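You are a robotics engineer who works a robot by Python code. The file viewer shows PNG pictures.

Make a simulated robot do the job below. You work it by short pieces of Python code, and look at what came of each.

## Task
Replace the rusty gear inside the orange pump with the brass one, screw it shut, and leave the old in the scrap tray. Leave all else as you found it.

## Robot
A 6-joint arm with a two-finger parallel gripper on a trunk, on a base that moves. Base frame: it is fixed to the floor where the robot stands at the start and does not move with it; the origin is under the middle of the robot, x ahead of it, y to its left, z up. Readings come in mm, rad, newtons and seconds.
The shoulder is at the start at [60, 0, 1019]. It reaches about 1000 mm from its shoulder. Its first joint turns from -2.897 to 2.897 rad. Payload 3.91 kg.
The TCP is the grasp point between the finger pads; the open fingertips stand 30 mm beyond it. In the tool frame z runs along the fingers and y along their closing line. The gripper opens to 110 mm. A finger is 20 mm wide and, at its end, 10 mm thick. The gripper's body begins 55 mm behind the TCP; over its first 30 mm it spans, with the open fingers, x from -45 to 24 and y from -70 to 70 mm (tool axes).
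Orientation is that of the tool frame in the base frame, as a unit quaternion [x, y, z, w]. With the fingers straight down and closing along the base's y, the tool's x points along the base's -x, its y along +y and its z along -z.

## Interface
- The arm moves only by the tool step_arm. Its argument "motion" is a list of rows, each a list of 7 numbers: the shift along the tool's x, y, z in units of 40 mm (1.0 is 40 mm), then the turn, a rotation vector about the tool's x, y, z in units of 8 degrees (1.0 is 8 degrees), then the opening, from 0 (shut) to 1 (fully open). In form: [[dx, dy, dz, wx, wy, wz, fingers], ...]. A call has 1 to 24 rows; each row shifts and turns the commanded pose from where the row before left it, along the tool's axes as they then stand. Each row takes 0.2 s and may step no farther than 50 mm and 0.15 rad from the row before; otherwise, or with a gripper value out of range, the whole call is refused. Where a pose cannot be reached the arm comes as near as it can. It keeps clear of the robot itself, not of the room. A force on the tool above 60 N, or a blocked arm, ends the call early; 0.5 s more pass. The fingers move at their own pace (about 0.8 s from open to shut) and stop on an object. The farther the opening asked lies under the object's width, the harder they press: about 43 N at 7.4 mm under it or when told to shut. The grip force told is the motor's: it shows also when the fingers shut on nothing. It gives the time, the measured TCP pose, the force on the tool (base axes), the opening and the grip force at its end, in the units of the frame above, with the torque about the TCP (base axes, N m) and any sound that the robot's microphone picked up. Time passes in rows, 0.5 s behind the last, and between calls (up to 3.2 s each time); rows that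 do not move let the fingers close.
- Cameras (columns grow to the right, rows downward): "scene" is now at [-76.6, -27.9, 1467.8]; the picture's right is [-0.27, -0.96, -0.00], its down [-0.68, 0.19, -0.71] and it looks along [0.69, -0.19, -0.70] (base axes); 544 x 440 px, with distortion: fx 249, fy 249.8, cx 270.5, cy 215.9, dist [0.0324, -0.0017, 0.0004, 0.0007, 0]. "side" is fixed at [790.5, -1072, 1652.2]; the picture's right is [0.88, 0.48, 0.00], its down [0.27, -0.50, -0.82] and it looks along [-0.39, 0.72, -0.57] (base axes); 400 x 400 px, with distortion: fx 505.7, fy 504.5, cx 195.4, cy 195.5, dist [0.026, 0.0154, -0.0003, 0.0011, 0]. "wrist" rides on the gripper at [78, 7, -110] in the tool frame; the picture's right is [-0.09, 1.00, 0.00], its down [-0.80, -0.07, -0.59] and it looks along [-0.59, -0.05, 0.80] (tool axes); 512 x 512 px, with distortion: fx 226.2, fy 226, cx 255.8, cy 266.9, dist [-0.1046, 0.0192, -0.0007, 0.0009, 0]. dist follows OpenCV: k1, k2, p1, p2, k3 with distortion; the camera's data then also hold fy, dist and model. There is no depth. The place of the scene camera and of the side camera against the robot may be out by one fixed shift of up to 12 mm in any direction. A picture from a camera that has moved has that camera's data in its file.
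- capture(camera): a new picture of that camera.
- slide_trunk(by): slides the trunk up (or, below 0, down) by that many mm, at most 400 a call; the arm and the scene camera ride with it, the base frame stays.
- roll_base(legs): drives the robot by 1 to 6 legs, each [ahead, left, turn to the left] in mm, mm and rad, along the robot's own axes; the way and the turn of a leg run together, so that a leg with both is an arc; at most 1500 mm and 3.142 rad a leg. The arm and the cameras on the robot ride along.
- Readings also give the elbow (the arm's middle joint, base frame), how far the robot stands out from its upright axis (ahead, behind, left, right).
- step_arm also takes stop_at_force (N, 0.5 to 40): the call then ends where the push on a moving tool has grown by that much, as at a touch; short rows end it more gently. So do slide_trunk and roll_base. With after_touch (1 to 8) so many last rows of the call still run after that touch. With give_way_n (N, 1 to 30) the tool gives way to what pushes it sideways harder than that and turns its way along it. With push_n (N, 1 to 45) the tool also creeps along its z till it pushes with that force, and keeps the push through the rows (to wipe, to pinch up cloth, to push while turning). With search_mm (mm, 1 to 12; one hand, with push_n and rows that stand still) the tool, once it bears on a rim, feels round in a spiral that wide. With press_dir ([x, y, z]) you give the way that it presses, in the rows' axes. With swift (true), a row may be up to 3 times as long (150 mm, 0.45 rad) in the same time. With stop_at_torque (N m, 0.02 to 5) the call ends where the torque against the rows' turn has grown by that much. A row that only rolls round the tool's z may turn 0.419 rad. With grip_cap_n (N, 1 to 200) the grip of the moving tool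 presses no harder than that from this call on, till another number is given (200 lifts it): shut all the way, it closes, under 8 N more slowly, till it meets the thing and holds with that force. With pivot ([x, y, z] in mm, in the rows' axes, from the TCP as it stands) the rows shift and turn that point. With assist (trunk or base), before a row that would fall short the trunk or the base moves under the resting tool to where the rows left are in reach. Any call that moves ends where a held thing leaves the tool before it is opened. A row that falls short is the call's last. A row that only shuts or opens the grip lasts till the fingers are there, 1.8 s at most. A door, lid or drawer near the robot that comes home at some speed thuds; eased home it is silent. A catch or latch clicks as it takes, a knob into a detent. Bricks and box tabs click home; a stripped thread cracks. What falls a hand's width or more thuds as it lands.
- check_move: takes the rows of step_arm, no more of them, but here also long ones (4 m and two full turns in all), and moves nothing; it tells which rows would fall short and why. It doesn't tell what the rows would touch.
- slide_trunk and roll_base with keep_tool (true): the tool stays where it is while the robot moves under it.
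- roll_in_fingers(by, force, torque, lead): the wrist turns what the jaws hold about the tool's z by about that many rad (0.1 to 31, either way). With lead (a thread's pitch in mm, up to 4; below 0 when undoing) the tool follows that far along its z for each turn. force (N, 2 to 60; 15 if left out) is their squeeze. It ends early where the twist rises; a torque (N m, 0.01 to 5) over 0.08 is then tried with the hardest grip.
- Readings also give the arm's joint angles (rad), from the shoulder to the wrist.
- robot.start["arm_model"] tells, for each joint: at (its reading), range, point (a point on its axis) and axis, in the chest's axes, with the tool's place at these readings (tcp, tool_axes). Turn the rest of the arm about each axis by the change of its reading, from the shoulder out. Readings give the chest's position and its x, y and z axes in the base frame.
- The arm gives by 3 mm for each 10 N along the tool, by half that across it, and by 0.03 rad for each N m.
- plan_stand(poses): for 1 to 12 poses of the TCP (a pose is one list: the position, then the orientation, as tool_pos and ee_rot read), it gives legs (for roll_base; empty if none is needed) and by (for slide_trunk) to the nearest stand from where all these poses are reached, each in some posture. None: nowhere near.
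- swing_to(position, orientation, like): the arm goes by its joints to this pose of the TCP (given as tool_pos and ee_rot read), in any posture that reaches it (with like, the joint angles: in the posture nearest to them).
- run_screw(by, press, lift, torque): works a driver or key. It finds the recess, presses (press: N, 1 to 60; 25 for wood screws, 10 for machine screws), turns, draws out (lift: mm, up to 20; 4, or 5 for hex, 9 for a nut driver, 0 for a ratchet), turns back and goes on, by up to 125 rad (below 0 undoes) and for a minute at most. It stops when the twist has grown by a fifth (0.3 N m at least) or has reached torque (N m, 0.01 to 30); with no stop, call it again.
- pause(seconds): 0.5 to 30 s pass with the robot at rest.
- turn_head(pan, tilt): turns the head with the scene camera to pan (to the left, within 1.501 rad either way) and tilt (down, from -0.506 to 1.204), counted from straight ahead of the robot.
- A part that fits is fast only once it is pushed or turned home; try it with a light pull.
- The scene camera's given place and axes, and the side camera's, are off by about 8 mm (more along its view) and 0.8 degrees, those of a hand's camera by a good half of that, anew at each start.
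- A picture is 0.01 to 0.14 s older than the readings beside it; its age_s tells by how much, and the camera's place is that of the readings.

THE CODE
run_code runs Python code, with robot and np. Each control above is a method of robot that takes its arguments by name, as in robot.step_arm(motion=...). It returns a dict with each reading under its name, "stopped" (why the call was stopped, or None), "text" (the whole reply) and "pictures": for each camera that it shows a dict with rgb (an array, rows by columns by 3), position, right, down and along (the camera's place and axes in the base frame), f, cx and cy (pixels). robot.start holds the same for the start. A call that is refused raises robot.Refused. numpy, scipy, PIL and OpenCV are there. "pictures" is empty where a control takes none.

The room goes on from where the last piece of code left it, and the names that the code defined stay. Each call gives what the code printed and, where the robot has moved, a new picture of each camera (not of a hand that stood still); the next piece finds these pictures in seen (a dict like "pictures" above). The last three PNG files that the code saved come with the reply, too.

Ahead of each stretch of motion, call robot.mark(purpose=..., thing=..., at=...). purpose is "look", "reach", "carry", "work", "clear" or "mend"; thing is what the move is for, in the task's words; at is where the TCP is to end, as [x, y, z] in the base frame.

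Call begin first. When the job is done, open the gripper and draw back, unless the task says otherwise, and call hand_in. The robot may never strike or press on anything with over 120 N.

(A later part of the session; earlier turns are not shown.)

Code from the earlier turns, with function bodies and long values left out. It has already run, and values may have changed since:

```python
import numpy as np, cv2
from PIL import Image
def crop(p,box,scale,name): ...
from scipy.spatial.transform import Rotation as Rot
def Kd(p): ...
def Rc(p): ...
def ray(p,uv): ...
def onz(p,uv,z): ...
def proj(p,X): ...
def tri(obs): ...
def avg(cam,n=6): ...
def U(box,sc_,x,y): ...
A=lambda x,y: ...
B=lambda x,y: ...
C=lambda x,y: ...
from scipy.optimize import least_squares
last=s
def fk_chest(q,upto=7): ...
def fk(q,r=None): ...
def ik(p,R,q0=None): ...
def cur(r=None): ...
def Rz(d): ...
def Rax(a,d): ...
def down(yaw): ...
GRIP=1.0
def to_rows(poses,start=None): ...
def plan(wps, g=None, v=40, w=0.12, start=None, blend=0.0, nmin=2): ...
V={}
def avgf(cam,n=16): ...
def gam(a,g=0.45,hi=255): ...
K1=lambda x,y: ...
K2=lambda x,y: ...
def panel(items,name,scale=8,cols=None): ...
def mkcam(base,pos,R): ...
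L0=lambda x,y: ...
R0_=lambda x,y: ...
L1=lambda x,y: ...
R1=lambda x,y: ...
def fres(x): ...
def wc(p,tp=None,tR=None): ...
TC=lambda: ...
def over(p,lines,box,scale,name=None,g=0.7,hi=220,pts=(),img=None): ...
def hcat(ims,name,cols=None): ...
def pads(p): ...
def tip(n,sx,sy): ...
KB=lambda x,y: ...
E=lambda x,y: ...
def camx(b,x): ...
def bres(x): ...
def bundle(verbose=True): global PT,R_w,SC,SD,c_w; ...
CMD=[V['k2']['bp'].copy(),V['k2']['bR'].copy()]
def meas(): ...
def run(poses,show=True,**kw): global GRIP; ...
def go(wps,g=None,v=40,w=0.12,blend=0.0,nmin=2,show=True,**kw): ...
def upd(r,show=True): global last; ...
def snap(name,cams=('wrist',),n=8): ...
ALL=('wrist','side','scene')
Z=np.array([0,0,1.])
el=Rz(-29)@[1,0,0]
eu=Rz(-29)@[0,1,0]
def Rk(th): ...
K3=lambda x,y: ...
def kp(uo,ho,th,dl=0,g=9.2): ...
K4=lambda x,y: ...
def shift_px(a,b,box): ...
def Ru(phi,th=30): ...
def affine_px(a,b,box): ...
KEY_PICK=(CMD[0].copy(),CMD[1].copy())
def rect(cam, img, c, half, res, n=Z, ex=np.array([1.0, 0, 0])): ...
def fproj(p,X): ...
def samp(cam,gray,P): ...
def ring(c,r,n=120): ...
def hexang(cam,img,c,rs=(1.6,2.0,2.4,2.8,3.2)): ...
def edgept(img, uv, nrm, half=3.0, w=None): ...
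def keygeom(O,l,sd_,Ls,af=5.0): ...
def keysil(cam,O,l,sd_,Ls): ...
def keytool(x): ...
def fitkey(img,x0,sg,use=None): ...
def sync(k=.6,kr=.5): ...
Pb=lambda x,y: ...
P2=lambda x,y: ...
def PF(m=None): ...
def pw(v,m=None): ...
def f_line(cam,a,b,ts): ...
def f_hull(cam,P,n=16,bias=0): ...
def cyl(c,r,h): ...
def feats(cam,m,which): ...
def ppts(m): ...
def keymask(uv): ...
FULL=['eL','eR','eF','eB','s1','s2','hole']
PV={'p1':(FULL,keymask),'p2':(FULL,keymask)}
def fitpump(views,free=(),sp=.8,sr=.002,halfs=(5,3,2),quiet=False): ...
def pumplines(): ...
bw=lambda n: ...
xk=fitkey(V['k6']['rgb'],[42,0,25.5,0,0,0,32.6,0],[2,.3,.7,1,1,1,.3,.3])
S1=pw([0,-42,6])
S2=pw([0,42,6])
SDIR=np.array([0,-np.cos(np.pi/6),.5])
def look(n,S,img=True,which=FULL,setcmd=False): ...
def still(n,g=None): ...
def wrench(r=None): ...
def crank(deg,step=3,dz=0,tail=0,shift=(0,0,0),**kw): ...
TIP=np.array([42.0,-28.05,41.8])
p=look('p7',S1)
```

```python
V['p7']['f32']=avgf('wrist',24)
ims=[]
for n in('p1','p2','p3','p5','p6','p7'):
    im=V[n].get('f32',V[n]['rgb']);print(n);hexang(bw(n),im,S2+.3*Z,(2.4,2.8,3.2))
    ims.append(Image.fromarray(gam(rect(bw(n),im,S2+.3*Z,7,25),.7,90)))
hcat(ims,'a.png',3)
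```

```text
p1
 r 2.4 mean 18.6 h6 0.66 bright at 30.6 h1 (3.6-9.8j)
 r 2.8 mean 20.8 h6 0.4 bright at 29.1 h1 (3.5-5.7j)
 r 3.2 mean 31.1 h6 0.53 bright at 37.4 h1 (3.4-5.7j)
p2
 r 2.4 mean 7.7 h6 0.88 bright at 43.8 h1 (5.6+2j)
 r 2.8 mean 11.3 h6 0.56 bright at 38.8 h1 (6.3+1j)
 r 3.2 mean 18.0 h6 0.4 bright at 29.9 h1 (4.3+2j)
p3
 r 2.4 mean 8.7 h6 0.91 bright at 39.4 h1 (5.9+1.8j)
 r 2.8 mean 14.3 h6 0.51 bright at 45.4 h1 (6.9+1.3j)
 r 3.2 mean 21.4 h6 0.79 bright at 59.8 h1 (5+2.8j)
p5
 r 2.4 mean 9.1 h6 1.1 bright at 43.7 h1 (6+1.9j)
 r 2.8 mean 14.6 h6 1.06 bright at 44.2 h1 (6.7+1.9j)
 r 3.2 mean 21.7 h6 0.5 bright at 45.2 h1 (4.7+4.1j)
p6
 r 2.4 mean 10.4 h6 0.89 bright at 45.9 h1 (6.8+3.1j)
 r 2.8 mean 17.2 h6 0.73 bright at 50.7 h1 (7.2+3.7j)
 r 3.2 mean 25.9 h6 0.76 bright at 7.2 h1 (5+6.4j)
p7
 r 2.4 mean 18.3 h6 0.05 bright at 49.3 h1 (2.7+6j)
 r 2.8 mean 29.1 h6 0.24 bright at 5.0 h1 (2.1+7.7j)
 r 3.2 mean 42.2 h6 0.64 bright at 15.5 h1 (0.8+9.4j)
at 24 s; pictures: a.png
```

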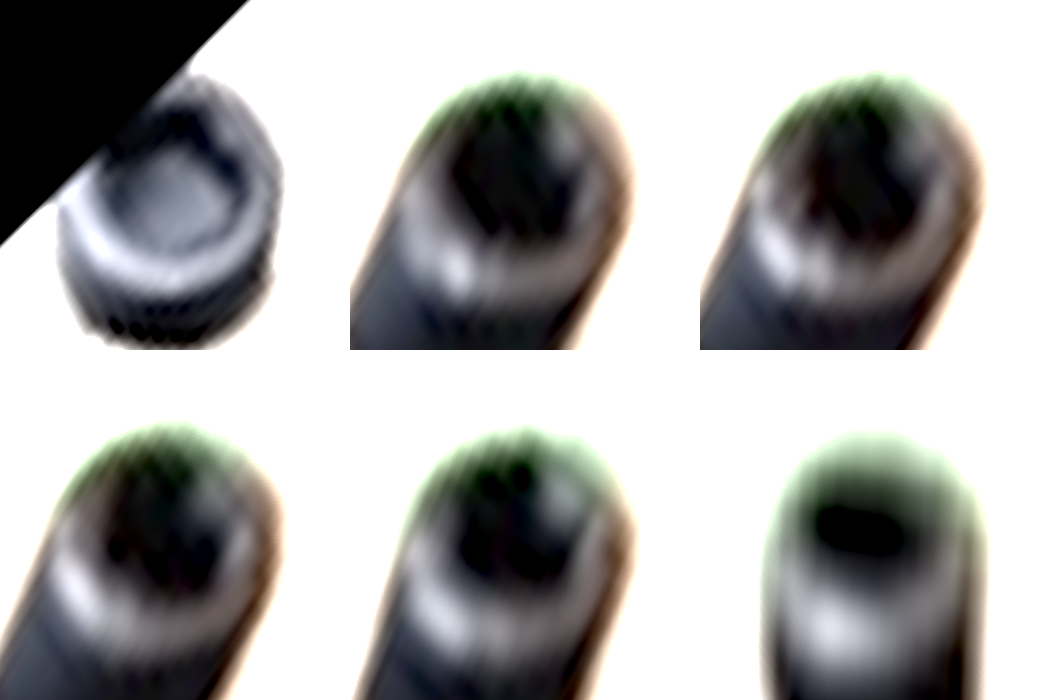

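```python
robot.mark(purpose='carry',thing='hex key to the far screw',at=list(S2+3*Z-Ru(47)@TIP))
r=go((CMD[0]+18*Z,CMD[1]),v=8);wrench()
p=look('p8',S1,img=False,setcmd=True);p['f32']=avgf('wrist',24)
xk2=fitkey(p['rgb'],xk,[2,.3,1,3,3,1,.01,.3])
hexang(bw('p8'),p['f32'],S1+.3*Z,(2.4,2.8,3.2))
hcat([Image.fromarray(gam(rect(bw(n),V[n].get('f32',V[n]['rgb']),S1+.3*Z,7,30),.7,90)) for n in('p1','p2','p8')],'a.png')
hcat([over(bw(n),[],(160,130,260,230),6,g=.6,hi=200) for n in('p2','p8')],'b.png')
```

```text
t 25.5 pos [525.2, -177.3, 994.5] F [-0.2, -0.1, -0.4] M [-0.03, 0.01, 0.0] gap 4.3 grip 43.2 STOP None
   j [0.574, 0.864, 0.0, 1.131, 0.833, 1.799, -0.681] trunk [-434.0, 106.0] {"joints allow a turn about the tool's z of": [3.665, -2.269]}
   meas-cmd [ 1.091 -0.438 -3.178] [-0.534 -0.435 -0.445]
   F fwd/x/up [-0.1  0.2 -0.4] M at tip fwd/x/z [ 0.02  0.02 -0.01]
p8 pose corr [-0.364 -1.67  -0.133] [-0.055 -0.11   0.016]
tip - S [ 0.741 -2.709 12.18 ] phi 90.6 axis [ 0.004 -0.005 -1.   ]
key [41.784  0.216 25.61   0.48   1.285  0.056 32.592 -0.312] tip [ 42.175 -28.144  41.665] rms 0.09
 r 2.4 mean 7.3 h6 0.48 bright at 34.0 h1 (3.7-0.2j)
 r 2.8 mean 14.8 h6 0.44 bright at 33.2 h1 (4.1-0.9j)
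 r 3.2 mean 25.4 h6 0.34 bright at 26.2 h1 (0.8-0.9j)
at 26 s; pictures: scene, wrist, side, a.png, b.png
```

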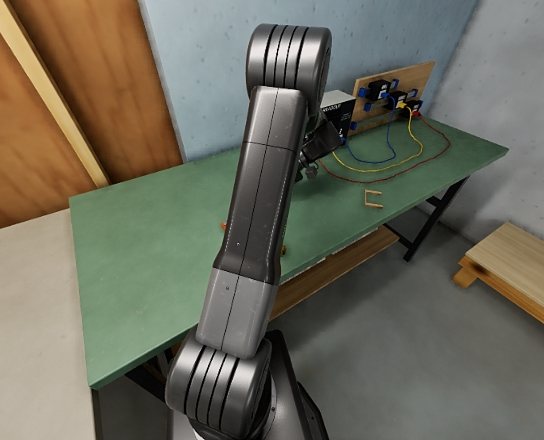

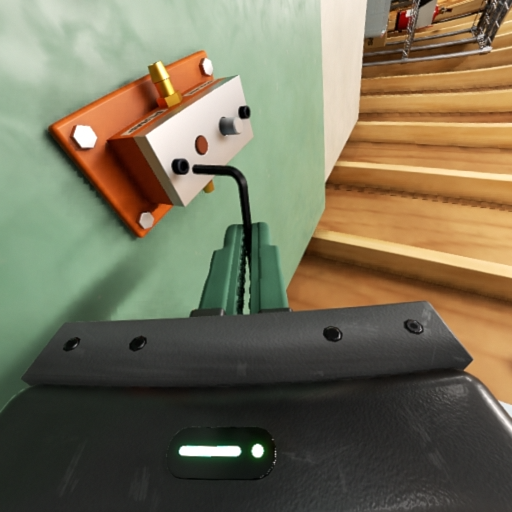

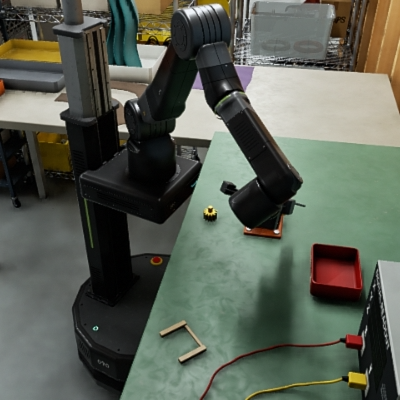

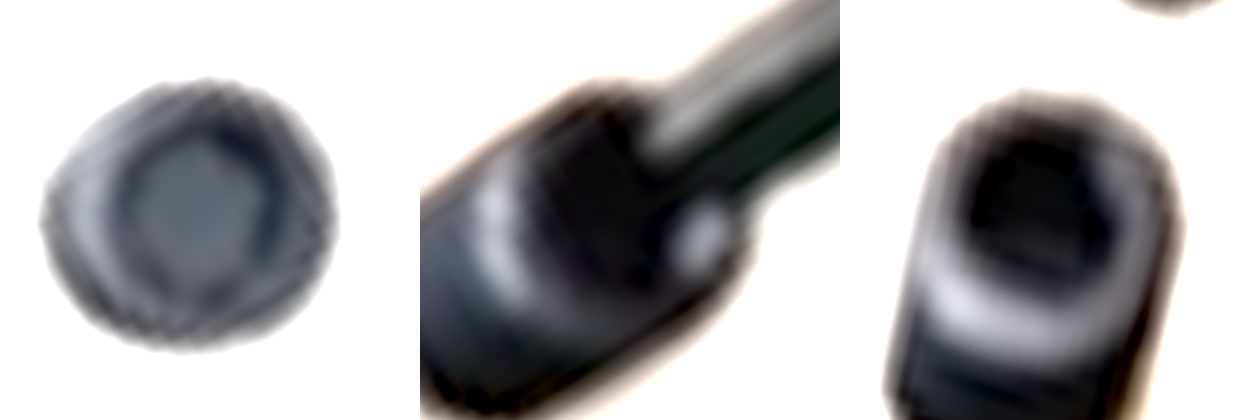

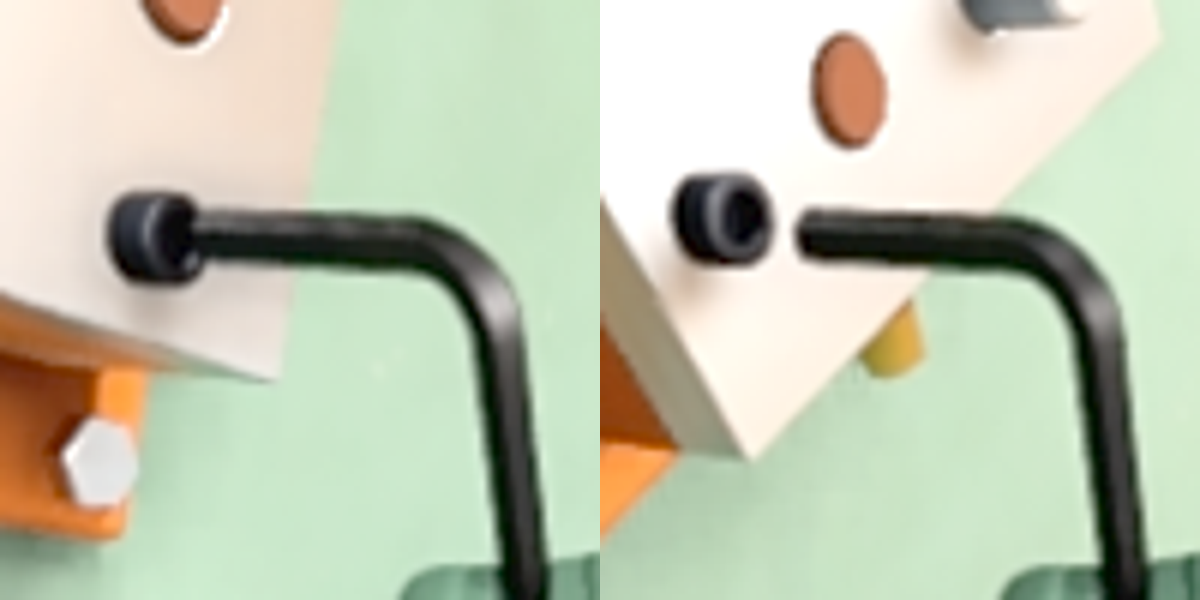

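```python
TIP=np.array([42.1,-28.05,41.9])
R=Ru(47);Rm=Ru(55)
r=go([(pw([0,30,21])-Rm@TIP,Rm),(S2+5*Z-R@TIP,R)],v=14,w=.11,blend=.7)
p=look('q1',S2,setcmd=True)
PV['q1']=(FULL,keymask)
over(bw('q1'),pumplines(),(100,120,300,320),5,'b.png',g=.8,hi=255)
```

```text
t 27.7 pos [472.1, -118.7, 987.7] F [0.2, 0.7, -1.4] M [0.0, 0.01, -0.04] gap 4.3 grip 43.0 STOP None
   j [0.644, 0.553, 0.0, 1.737, 1.213, 1.162, -0.611] trunk [-434.0, 106.0] {"joints allow a turn about the tool's z of": [3.491, -2.269]}
   meas-cmd [ 0.113  1.163 -0.526] [0.12  0.398 0.03 ]
q1 pose corr [ 0.407 -0.334  0.042] [-0.127  0.086  0.084]
tip - S [0.05  0.793 4.645] phi 47.3 axis [-0.008 -0.    -1.   ]
at 28 s; pictures: scene, wrist, side, a.png, b.png
```

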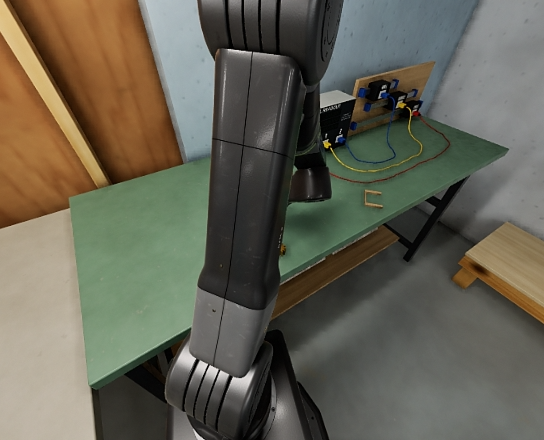

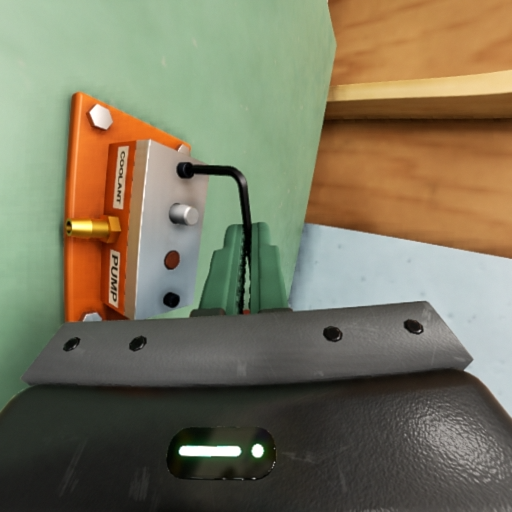

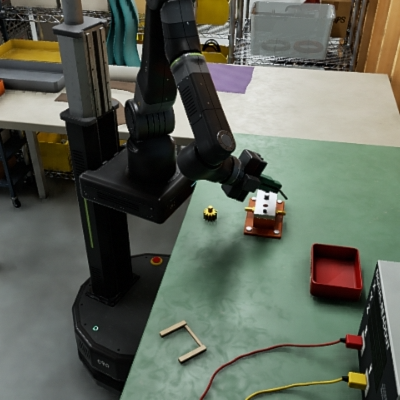

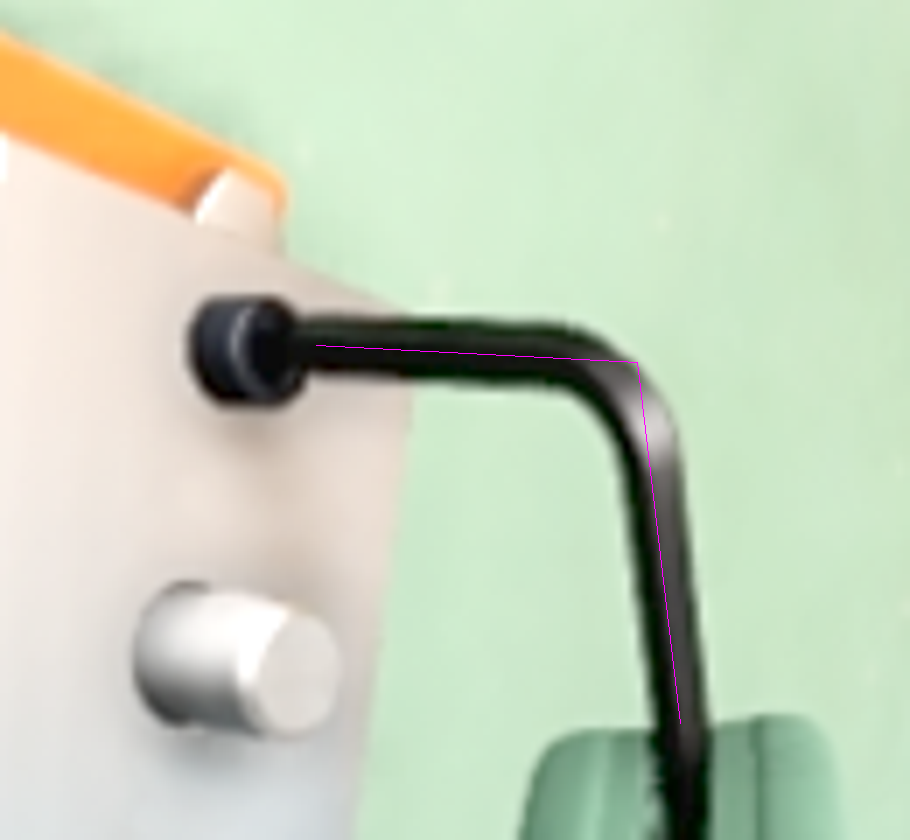

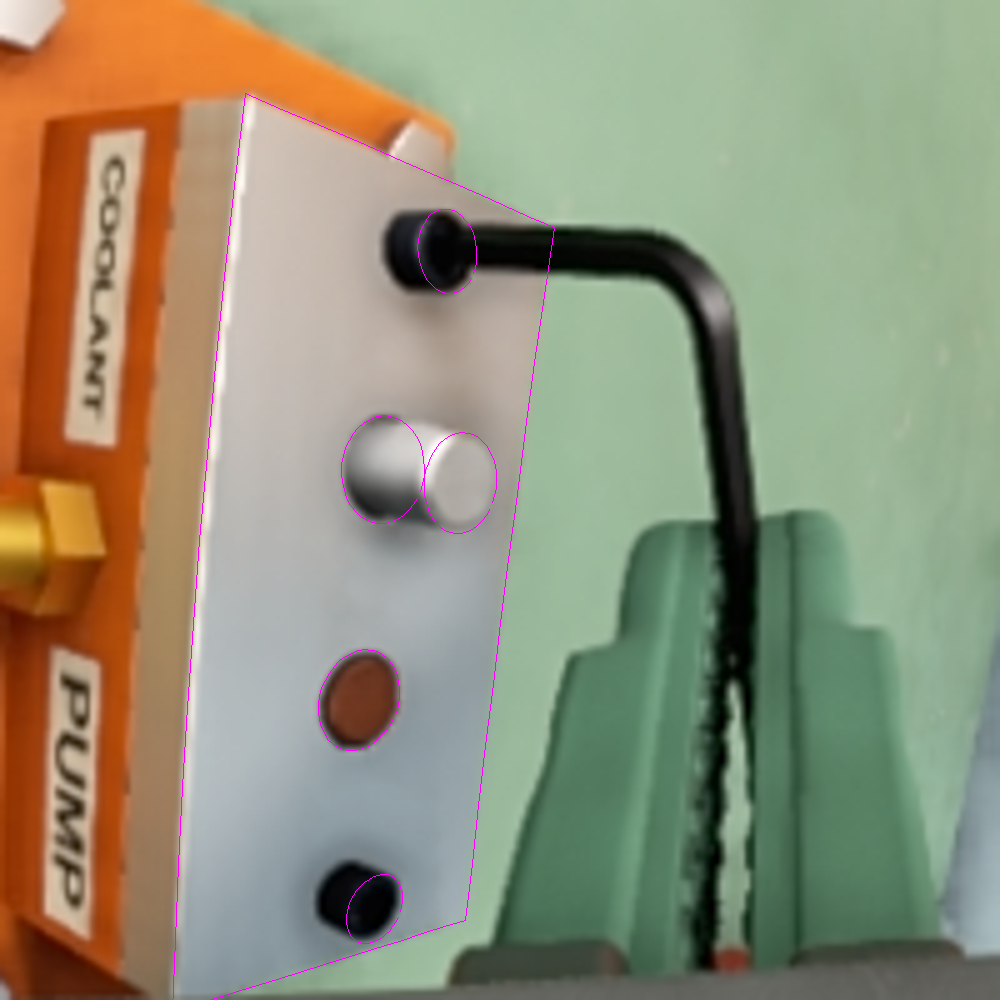

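```python
R=Ru(47);off=np.array([-.35,-.4,0])
robot.mark(purpose='work',thing='loosen the far screw',at=list(S2-2*Z-Ru(90)@TIP))
ps=plan([(S2+off+2*Z-R@TIP,R),(S2+off+0*Z-R@TIP,R)],v=2.5,start=tuple(CMD))
r=run(ps,show=False)
r=run(still(5),push_n=6,press_dir=list(SDIR));wrench()
p=look('q2',S2,setcmd=True)
```

```text
t 30.0 pos [472.4, -119.5, 979.1] F [0.9, -1.6, 5.4] M [0.18, 0.04, -0.03] gap 4.3 grip 43.0 STOP None
   j [0.651, 0.576, 0.0, 1.738, 1.227, 1.162, -0.644] trunk [-434.0, 106.0] {'mean force': [0.44, -0.22, 1.86], "joints allow a turn about the tool's z of": [3.665, -2.269]}
   meas [ 472.456 -119.265  979.407]
   F fwd/x/up [-0.6 -1.7  5.4] M at tip fwd/x/z [ 0.   -0.01 -0.01]
q2 pose corr [-0.184  0.241 -0.452] [-0.064  0.169  0.034]
tip - S [-0.222  0.05  -2.955] phi 47.2 axis [-0.001  0.005 -1.   ]
at 30 s; pictures: scene, wrist, side, a.png
```

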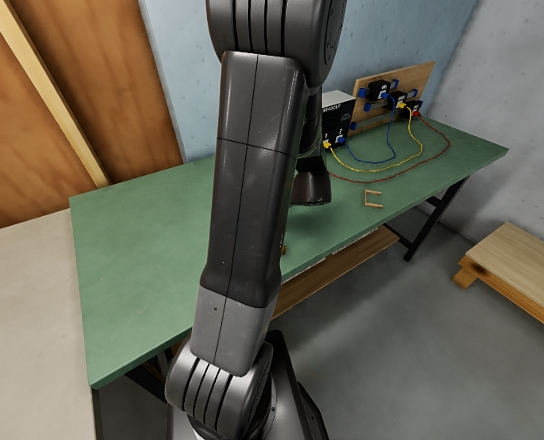

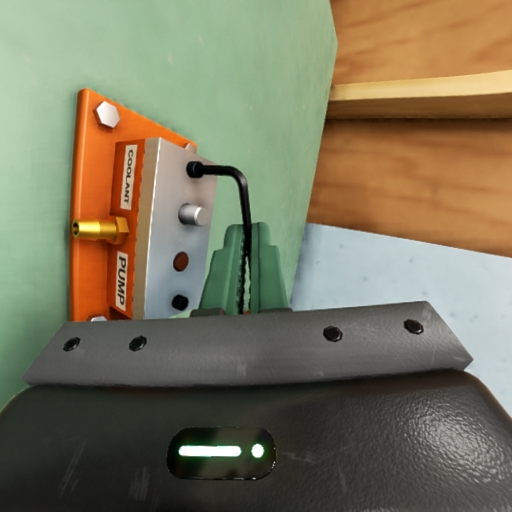

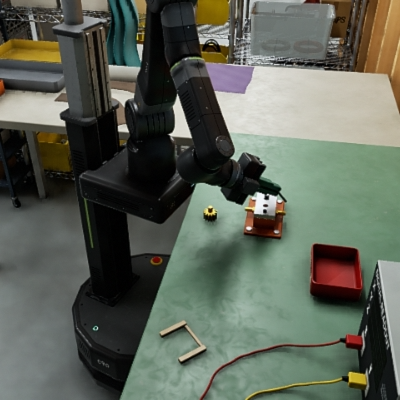

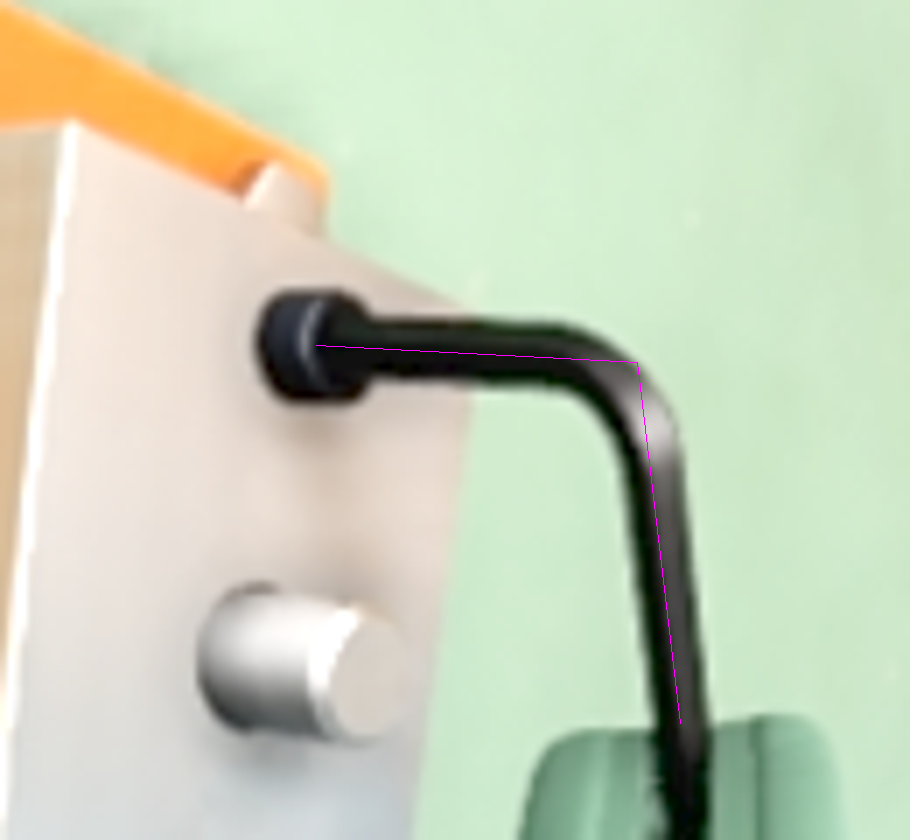

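```python
for i in range(4):
    r=crank(4,step=2)
p=look('q3',S2)
```

```text
t 30.7 pos [475.0, -117.8, 979.3] F [2.5, 0.7, 5.4] M [0.25, 0.02, -0.08] gap 4.3 grip 42.9 STOP None
   j [0.641, 0.595, 0.0, 1.703, 1.192, 1.208, -0.646] trunk [-434.0, 106.0] {"joints allow a turn about the tool's z of": [3.665, -2.269]}
   meas-cmd [-0.292  0.427  0.791] [ 0.2   -0.178 -0.177]
   F fwd/x/up [ 2.1 -1.5  5.4] M at tip fwd/x/z [0.01 0.04 0.04]
t 31.4 pos [477.9, -116.0, 980.2] F [0.5, 0.2, 5.0] M [0.22, 0.07, -0.04] gap 4.3 grip 43.0 STOP None
   j [0.627, 0.614, 0.0, 1.667, 1.152, 1.251, -0.644] trunk [-434.0, 106.0] {"joints allow a turn about the tool's z of": [3.665, -2.269]}
   meas-cmd [-0.467  0.847  0.798] [-0.101 -0.057 -0.123]
   F fwd/x/up [ 0.5 -0.3  5. ] M at tip fwd/x/z [-0.01 -0.01 -0.01]
t 32.1 pos [482.7, -114.4, 979.1] F [-0.8, -1.1, 8.0] M [0.28, 0.13, 0.06] gap 4.3 grip 43.1 STOP None
   j [0.614, 0.637, 0.0, 1.627, 1.117, 1.302, -0.646] trunk [-434.0, 106.0] {"joints allow a turn about the tool's z of": [3.665, -2.269]}
   meas-cmd [0.407 0.484 0.237] [ 0.18   0.042 -0.13 ]
   F fwd/x/up [-1.4  0.2  8. ] M at tip fwd/x/z [-0.09 -0.05 -0.  ]
t 32.8 pos [484.1, -113.7, 978.5] F [1.2, 0.6, 8.6] M [0.31, 0.13, -0.04] gap 4.3 grip 42.5 STOP None
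   j [0.602, 0.658, 0.0, 1.59, 1.086, 1.351, -0.648] trunk [-434.0, 106.0] {"joints allow a turn about the tool's z of": [3.665, -2.269]}
   meas-cmd [-0.097 -0.533 -0.178] [ 0.658  0.273 -0.258]
   F fwd/x/up [ 1.1 -0.7  8.6] M at tip fwd/x/z [-0.07  0.03  0.02]
q3 pose corr [-0.002 -0.447 -0.131] [ 0.085  0.157 -0.183]
tip - S [-0.35  -0.139 -2.545] phi 63.2 axis [-0.009  0.018 -1.   ]
at 33 s; pictures: scene, wrist, side, a.png
```

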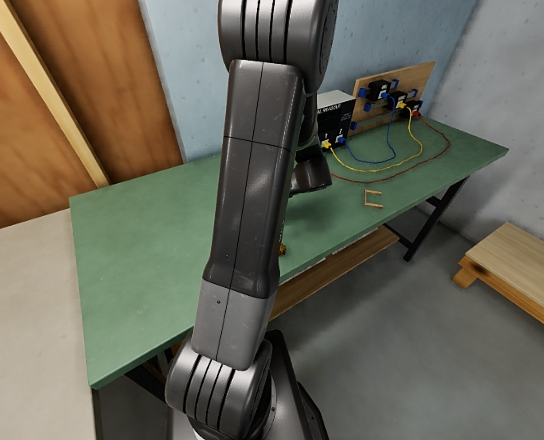

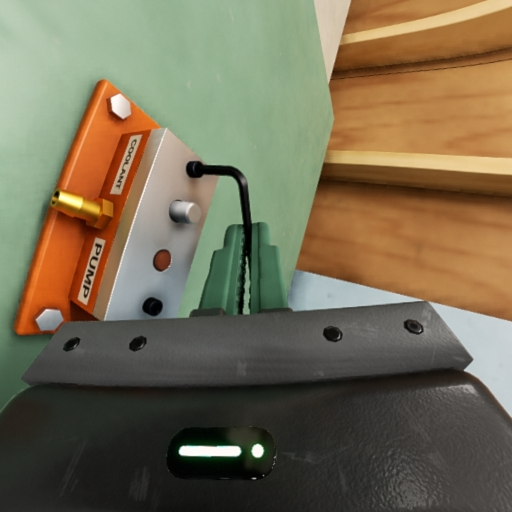

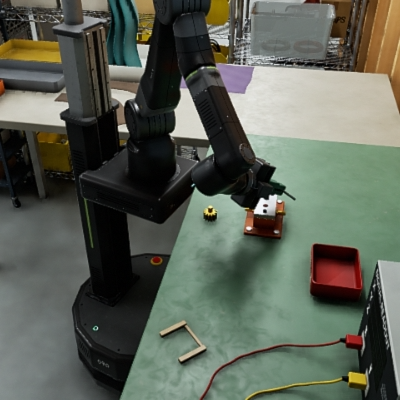

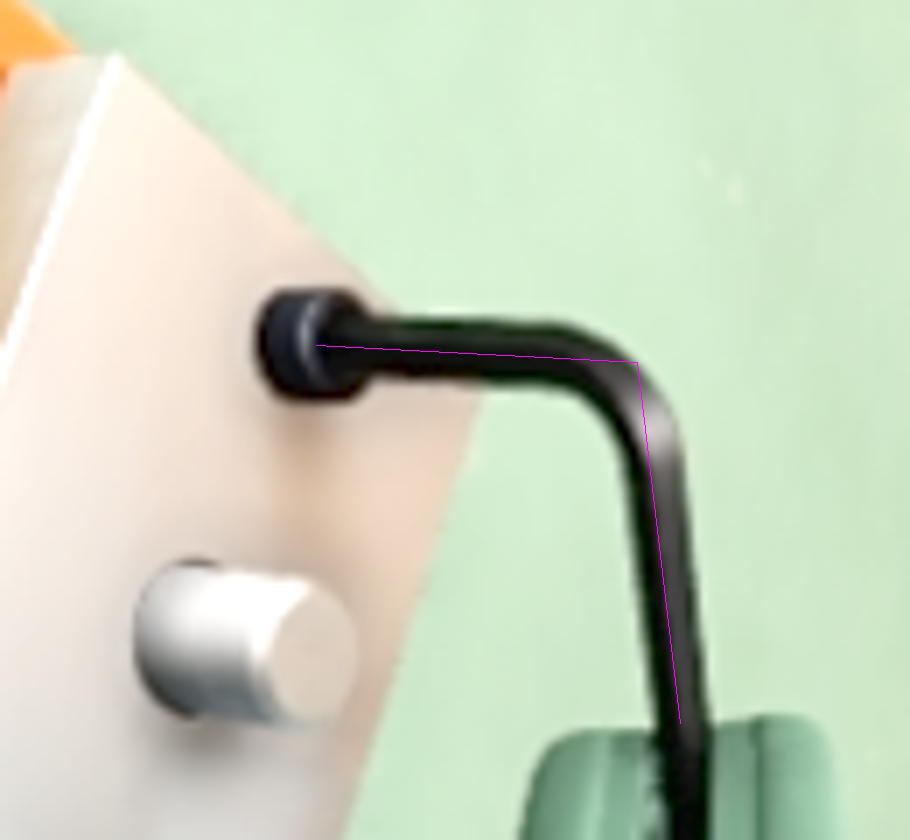

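```python
r=crank(20,step=4,stop_at_torque=0.15)
robot.mark(purpose='carry',thing='hex key back to its rest',at=list(KEY_PICK[0]))
R=Ru(70,66)
r=go([(CMD[0]+16*Z,CMD[1]),(pw([0,-12,36])-R@TIP,R)],v=12,w=.11)
p=look('q4',S2,img=False,setcmd=True);p['f32']=avgf('wrist',32)
for S in(S1,S2): hexang(bw('q4'),p['f32'],S-1.2*Z);print()
hcat([Image.fromarray(gam(rect(bw(n),V[n]['f32'],S-Z,7,30),.8,90)) for n in('p1','q4') for S in(S1,S2)],'a.png',2)
```

```text
t 34.2 pos [495.7, -101.5, 978.6] F [-0.3, 0.0, 7.6] M [0.22, 0.3, -0.02] gap 4.3 grip 43.3 STOP None
   j [0.511, 0.75, 0.0, 1.417, 0.93, 1.567, -0.686] trunk [-434.0, 106.0] {"joints allow a turn about the tool's z of": [3.665, -2.269]}
   meas-cmd [-0.053  0.483 -0.363] [ 0.207  0.622 -0.268]
   F fwd/x/up [-0.   0.4  7.6] M at tip fwd/x/z [-0.01 -0.01 -0.03]
t 36.9 pos [514.6, -132.6, 1013.3] F [-0.6, 0.4, -0.3] M [0.0, 0.01, -0.02] gap 4.3 grip 42.7 STOP None
   j [0.335, 0.522, 0.0, 1.457, 0.45, 1.19, -0.159] trunk [-434.0, 106.0] {"joints allow a turn about the tool's z of": [3.142, -2.793]}
   meas-cmd [-0.836 -0.503 -2.75 ] [-0.333 -0.016 -0.145]
q4 pose corr [0.445 0.497 1.498] [ 0.009 -0.082 -0.087]
tip - S [ 15.937 -51.623  28.64 ] phi 69.3 axis [-0.202 -0.556 -0.806]
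 r 1.6 mean 10.1 h6 0.0 bright at 50.7 h1 (-0.5-0.1j)
 r 2.0 mean 8.4 h6 0.1 bright at 58.9 h1 (-0.8-0.2j)
 r 2.4 mean 7.1 h6 0.2 bright at 58.1 h1 (-0.8-0.2j)
 r 2.8 mean 9.6 h6 0.05 bright at 50.3 h1 (-1+0.3j)
 r 3.2 mean 14.9 h6 0.24 bright at 24.3 h1 (-2.4+1.3j)

 r 1.6 mean 39.3 h6 0.3 bright at 9.5 h1 (1.8-2.3j)
 r 2.0 mean 30.2 h6 0.06 bright at 0.9 h1 (0.4-4.8j)
 r 2.4 mean 21.2 h6 0.31 bright at 35.2 h1 (-0.5-8.4j)
 r 2.8 mean 23.5 h6 0.49 bright at 28.6 h1 (-2.1-12.5j)
 r 3.2 mean 37.7 h6 0.35 bright at 31.1 h1 (-4.7-13.7j)
at 37 s; pictures: scene, wrist, side, a.png
```

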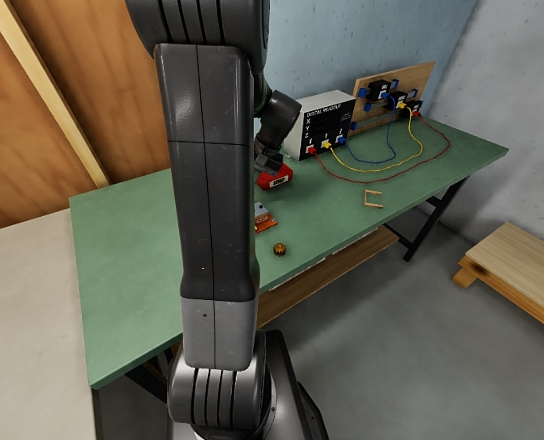

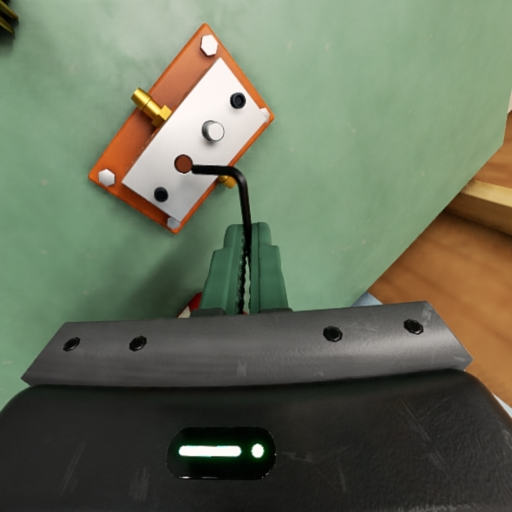

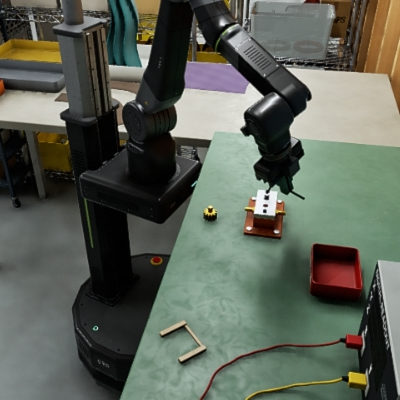

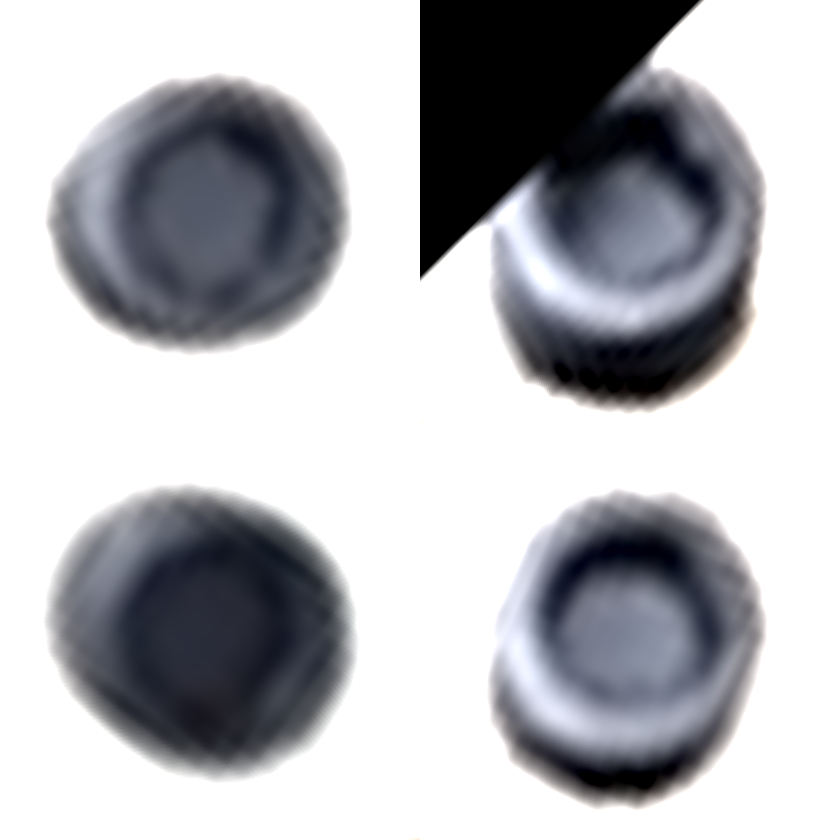

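```python
KPL=(KEY_PICK[0]+1.5*el-1*eu,KEY_PICK[1])
r=go([(np.array([495,-400,1005.]),Ru(62,104)),(KPL[0]+35*Z,KPL[1]),(KPL[0]+12*Z,KPL[1])],v=38,w=.12,blend=1.0)
p=snap('k7',ALL)
restl=[np.array([PT[n] for n in('r1fl','r1fr','r1nr','r1nl','r1fl')])]
hcat([over(wc(V['k6'],*KEY_PICK),restl,(180,140,320,280),5),over(wc(p,*CMD),restl,(180,140,320,280),5)],'a.png')
```

```text
t 40.6 pos [494.3, -534.2, 925.0] F [0.2, 0.1, 0.0] M [0.0, -0.03, 0.0] gap 4.3 grip 43.0 STOP None
   j [0.66, 1.023, 0.0, 1.04, -0.597, 1.072, 0.131] trunk [-434.0, 106.0] {"joints allow a turn about the tool's z of": [2.793, -3.142]}
   meas-cmd [ 2.063 -0.604 -0.071] [ 0.112  0.081 -0.031]
at 41 s; pictures: scene, wrist, side, a.png
```

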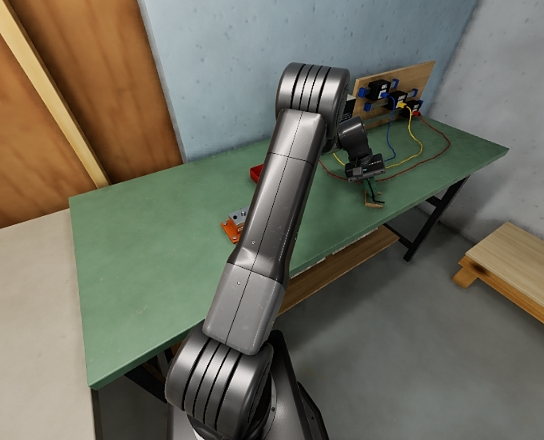

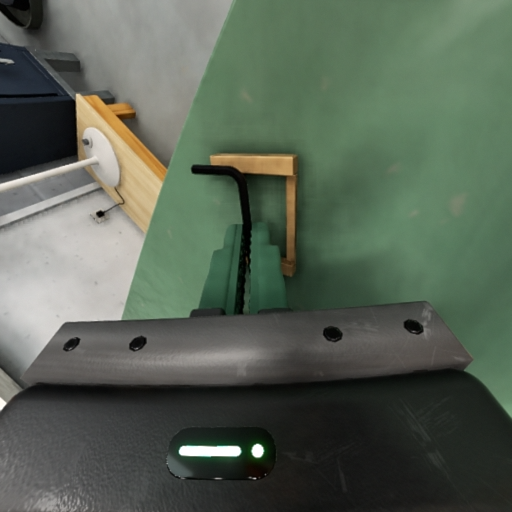

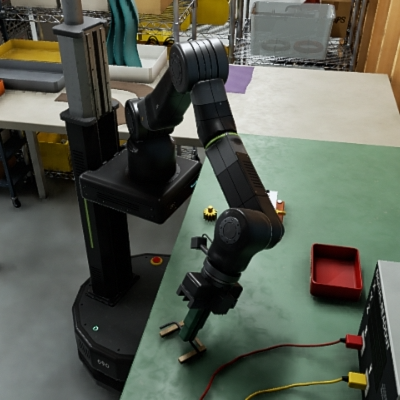

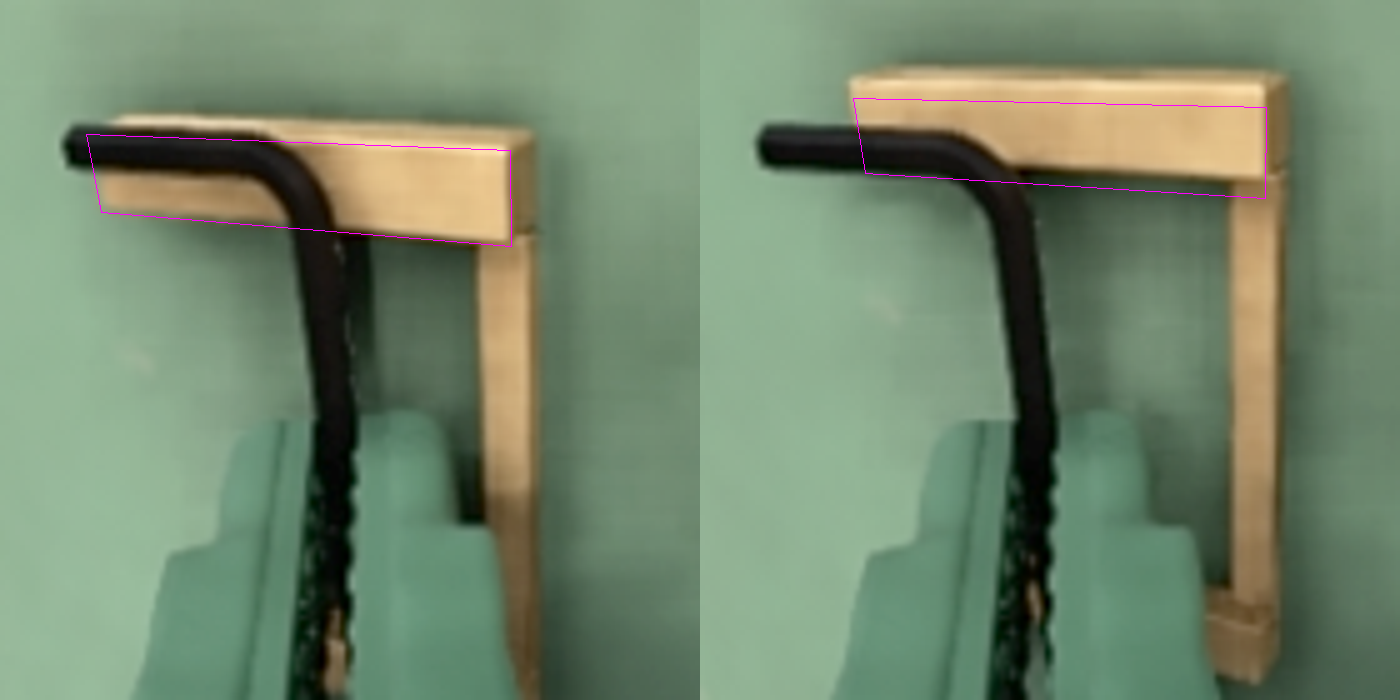

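```python
def pnp(n,obs,sp=1.5,sr=.002):
    p=V[n]
    un=lambda e:(p['tp']+e[:3],Rot.from_rotvec(e[3:]).as_matrix()@p['tR'])
    o=least_squares(lambda e:np.r_[np.concatenate([(fproj(wc(p,*un(e)),X)-uv)/.4 for X,uv in obs]),e[:3]/sp,e[3:]/sr],np.zeros(6),x_scale=[1,1,1,.002,.002,.002])
    p['bp'],p['bR']=un(o.x);print('pnp',o.x,o.fun[:-6]*.4);return p['bp'],p['bR']
K7=lambda x,y:U((180,140),5,x-700,y)
bp,bR=pnp('k7',[(PT['r1fr'],K7(1266,180)),(PT['r1nr'],K7(1266,83)),(PT['r1nl'],K7(850,80))],sp=1)
print(bp-CMD[0]);CMD[:]=[bp.copy(),bR.copy()]
r=go([(KPL[0]+6*Z,KPL[1]),(KPL[0]+1.0*Z,KPL[1])],v=3,stop_at_force=4)
robot.mark(purpose='clear',thing='hex key',at=list(KPL[0]-15*KPL[1][:,2]))
r=run(still(3,9.5/110))
p=snap('k8');KEY_LAY=(CMD[0].copy(),CMD[1].copy())
hcat([over(wc(V['k6'],*KEY_PICK),restl,(180,140,320,280),5),over(wc(p,*CMD),restl,(180,140,320,280),5)],'a.png')
```

```text
pnp [-0.041 -0.537 -0.047 -0.     0.     0.   ] [-0.08  -0.457  0.078  0.416 -0.04   0.038]
[ 2.022 -1.141 -0.118]
t 42.0 pos [490.7, -532.6, 913.4] F [0.1, -0.6, 0.4] M [0.03, -0.02, 0.02] gap 4.3 grip 42.5 STOP None
   j [0.661, 1.031, 0.0, 1.059, -0.606, 1.047, 0.147] trunk [-434.0, 106.0] {"joints allow a turn about the tool's z of": [2.793, -3.142]}
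   meas-cmd [-1.387  0.296 -0.221] [ 0.112  0.081 -0.031]
t 43.0 pos [490.9, -532.2, 913.5] F [0.9, -0.4, 1.2] M [-0.02, -0.02, -0.02] gap 10.1 grip 0.0 STOP None
   j [0.661, 1.03, 0.0, 1.065, -0.606, 1.04, 0.152] trunk [-434.0, 106.0] {'mean force': [-0.25, -0.44, 1.03], "joints allow a turn about the tool's z of": [2.793, -3.142]}
   meas-cmd [-0.349  0.838 -0.248] [ 0.103 -0.404 -0.031]
at 43 s; pictures: scene, wrist, side, a.png
```

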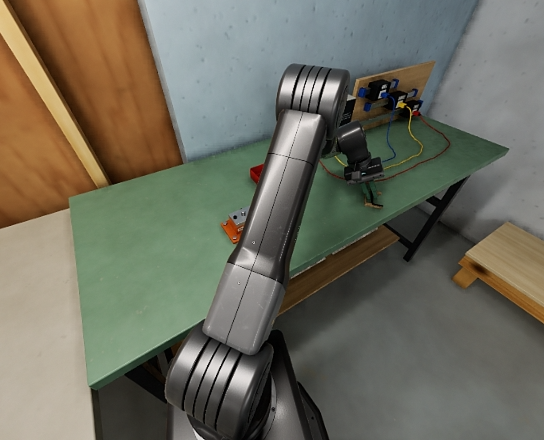

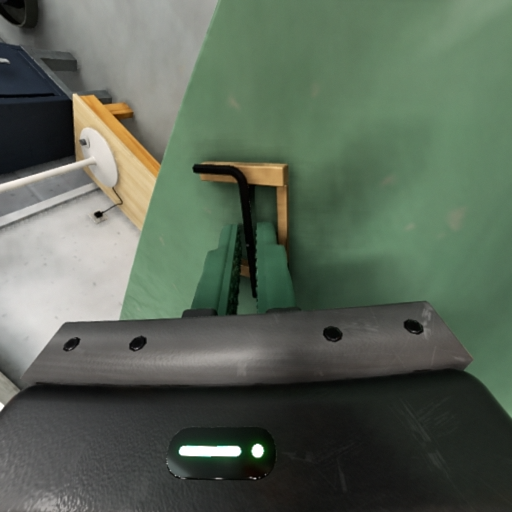

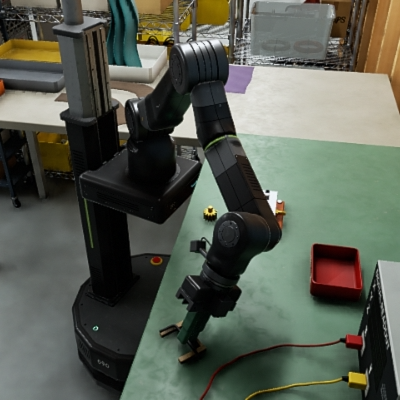

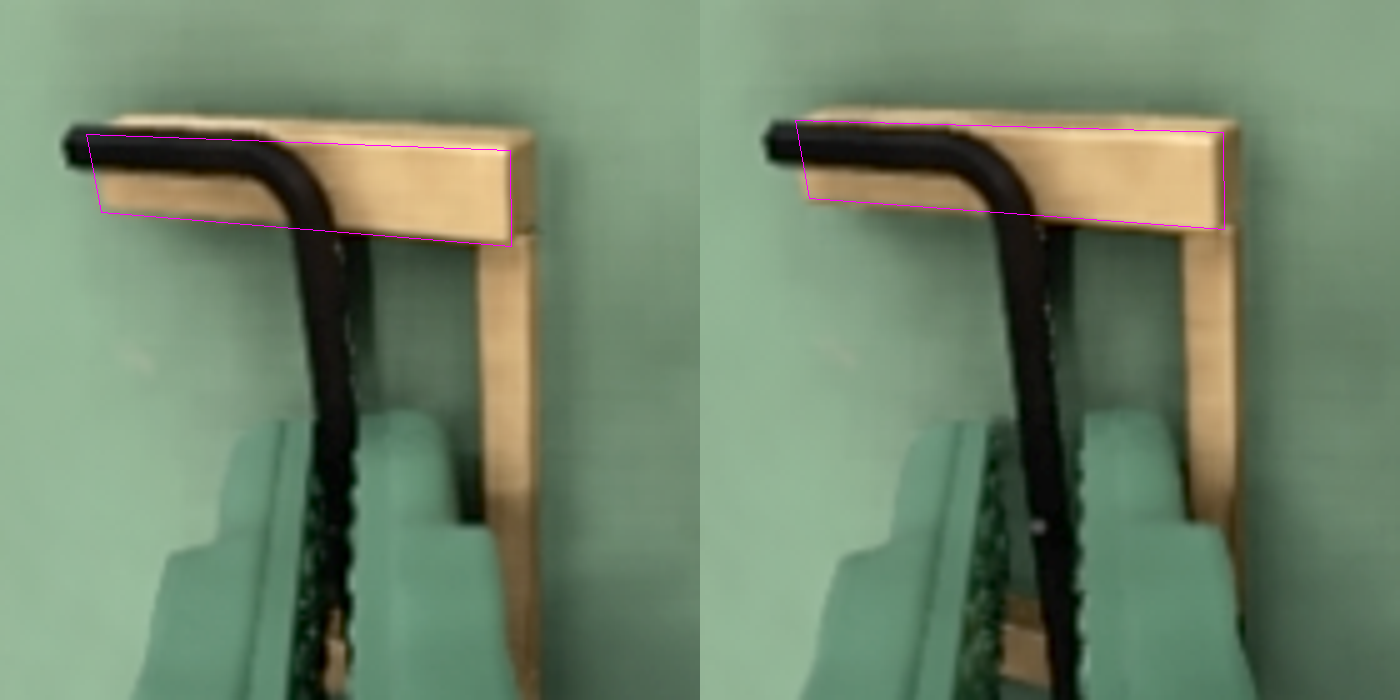

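```python
R=down(-117.5)
ps=plan([(CMD[0]-14*CMD[1][:,2]+2*Z,CMD[1])],v=8,start=tuple(CMD))
r=run(ps,show=False)
snap('k9')
robot.mark(purpose='reach',thing='near screw',at=list(S1+25*Z))
r=go([(CMD[0]+[5,60,70],Rz(-12)@Rk(24)),(S1+[0,-40,65],down(-108)),(S1+38*Z,R)],g=18/110,v=40,w=.14,blend=1)
def fingmask(gap):
    m=np.zeros((512,512),np.uint8);cam=TC()
    for sy in(1,-1):
        for t,z0,z1 in((11,10,31),(18,-50,12)):
            P=[[x,sy*(gap/2+y),z] for x in(-11,11) for y in(0,t) for z in(z0,z1)];cv2.fillConvexPoly(m,cv2.convexHull(fproj(cam,P).astype(np.int32)),1)
    m=cv2.dilate(m,np.ones((7,7),np.uint8))
    return lambda uv:m[np.clip(uv[:,1].astype(int),0,511),np.clip(uv[:,0].astype(int),0,511)]==0
def look2(n,which=FULL,setcmd=True,box=(110,90,400,320),scale=4,name='a.png',lines=None,halfs=(5,3,2)):
    p=snap(n,('wrist',),n=10);PV[n]=(which,fingmask(p['gap']));fitpump([n],sp=1.2,quiet=True,halfs=halfs)
    o_,R_=PF();print('fingertip centre in pump frame',(p['bp']+30*p['bR'][:,2]-o_)@R_,'z axis',p['bR'][:,2],'vis-cmd',p['bp']-CMD[0])
    if setcmd: CMD[:]=[p['bp'].copy(),p['bR'].copy()]
    if name: over(bw(n),pumplines() if lines is None else lines,box,scale,name,g=.8,hi=255)
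    return p
p=look2('s1')
crop(V['k9'],(180,120,340,290),5,'b.png')
```

```text
t 47.9 pos [480.7, -153.1, 974.6] F [0.3, 0.0, -0.3] M [0.04, 0.0, 0.0] gap 17.7 grip 0.1 STOP None
   j [0.201, 0.513, 0.0, 1.637, -0.005, 0.991, 1.845] trunk [-434.0, 106.0] {"joints allow a turn about the tool's z of": [1.047, -4.712]}
   meas-cmd [-1.641  1.281  0.05 ] [-0.157  0.039  0.332]
s1 pose corr [ 2.092  0.985 -0.034] [ 0.016  0.113 -0.07 ]
fingertip centre in pump frame [  1.012 -40.02   14.017] z axis [-0.003 -0.002 -1.   ] vis-cmd [0.45  2.266 0.016]
at 48 s; pictures: scene, wrist, side, a.png, b.png
```

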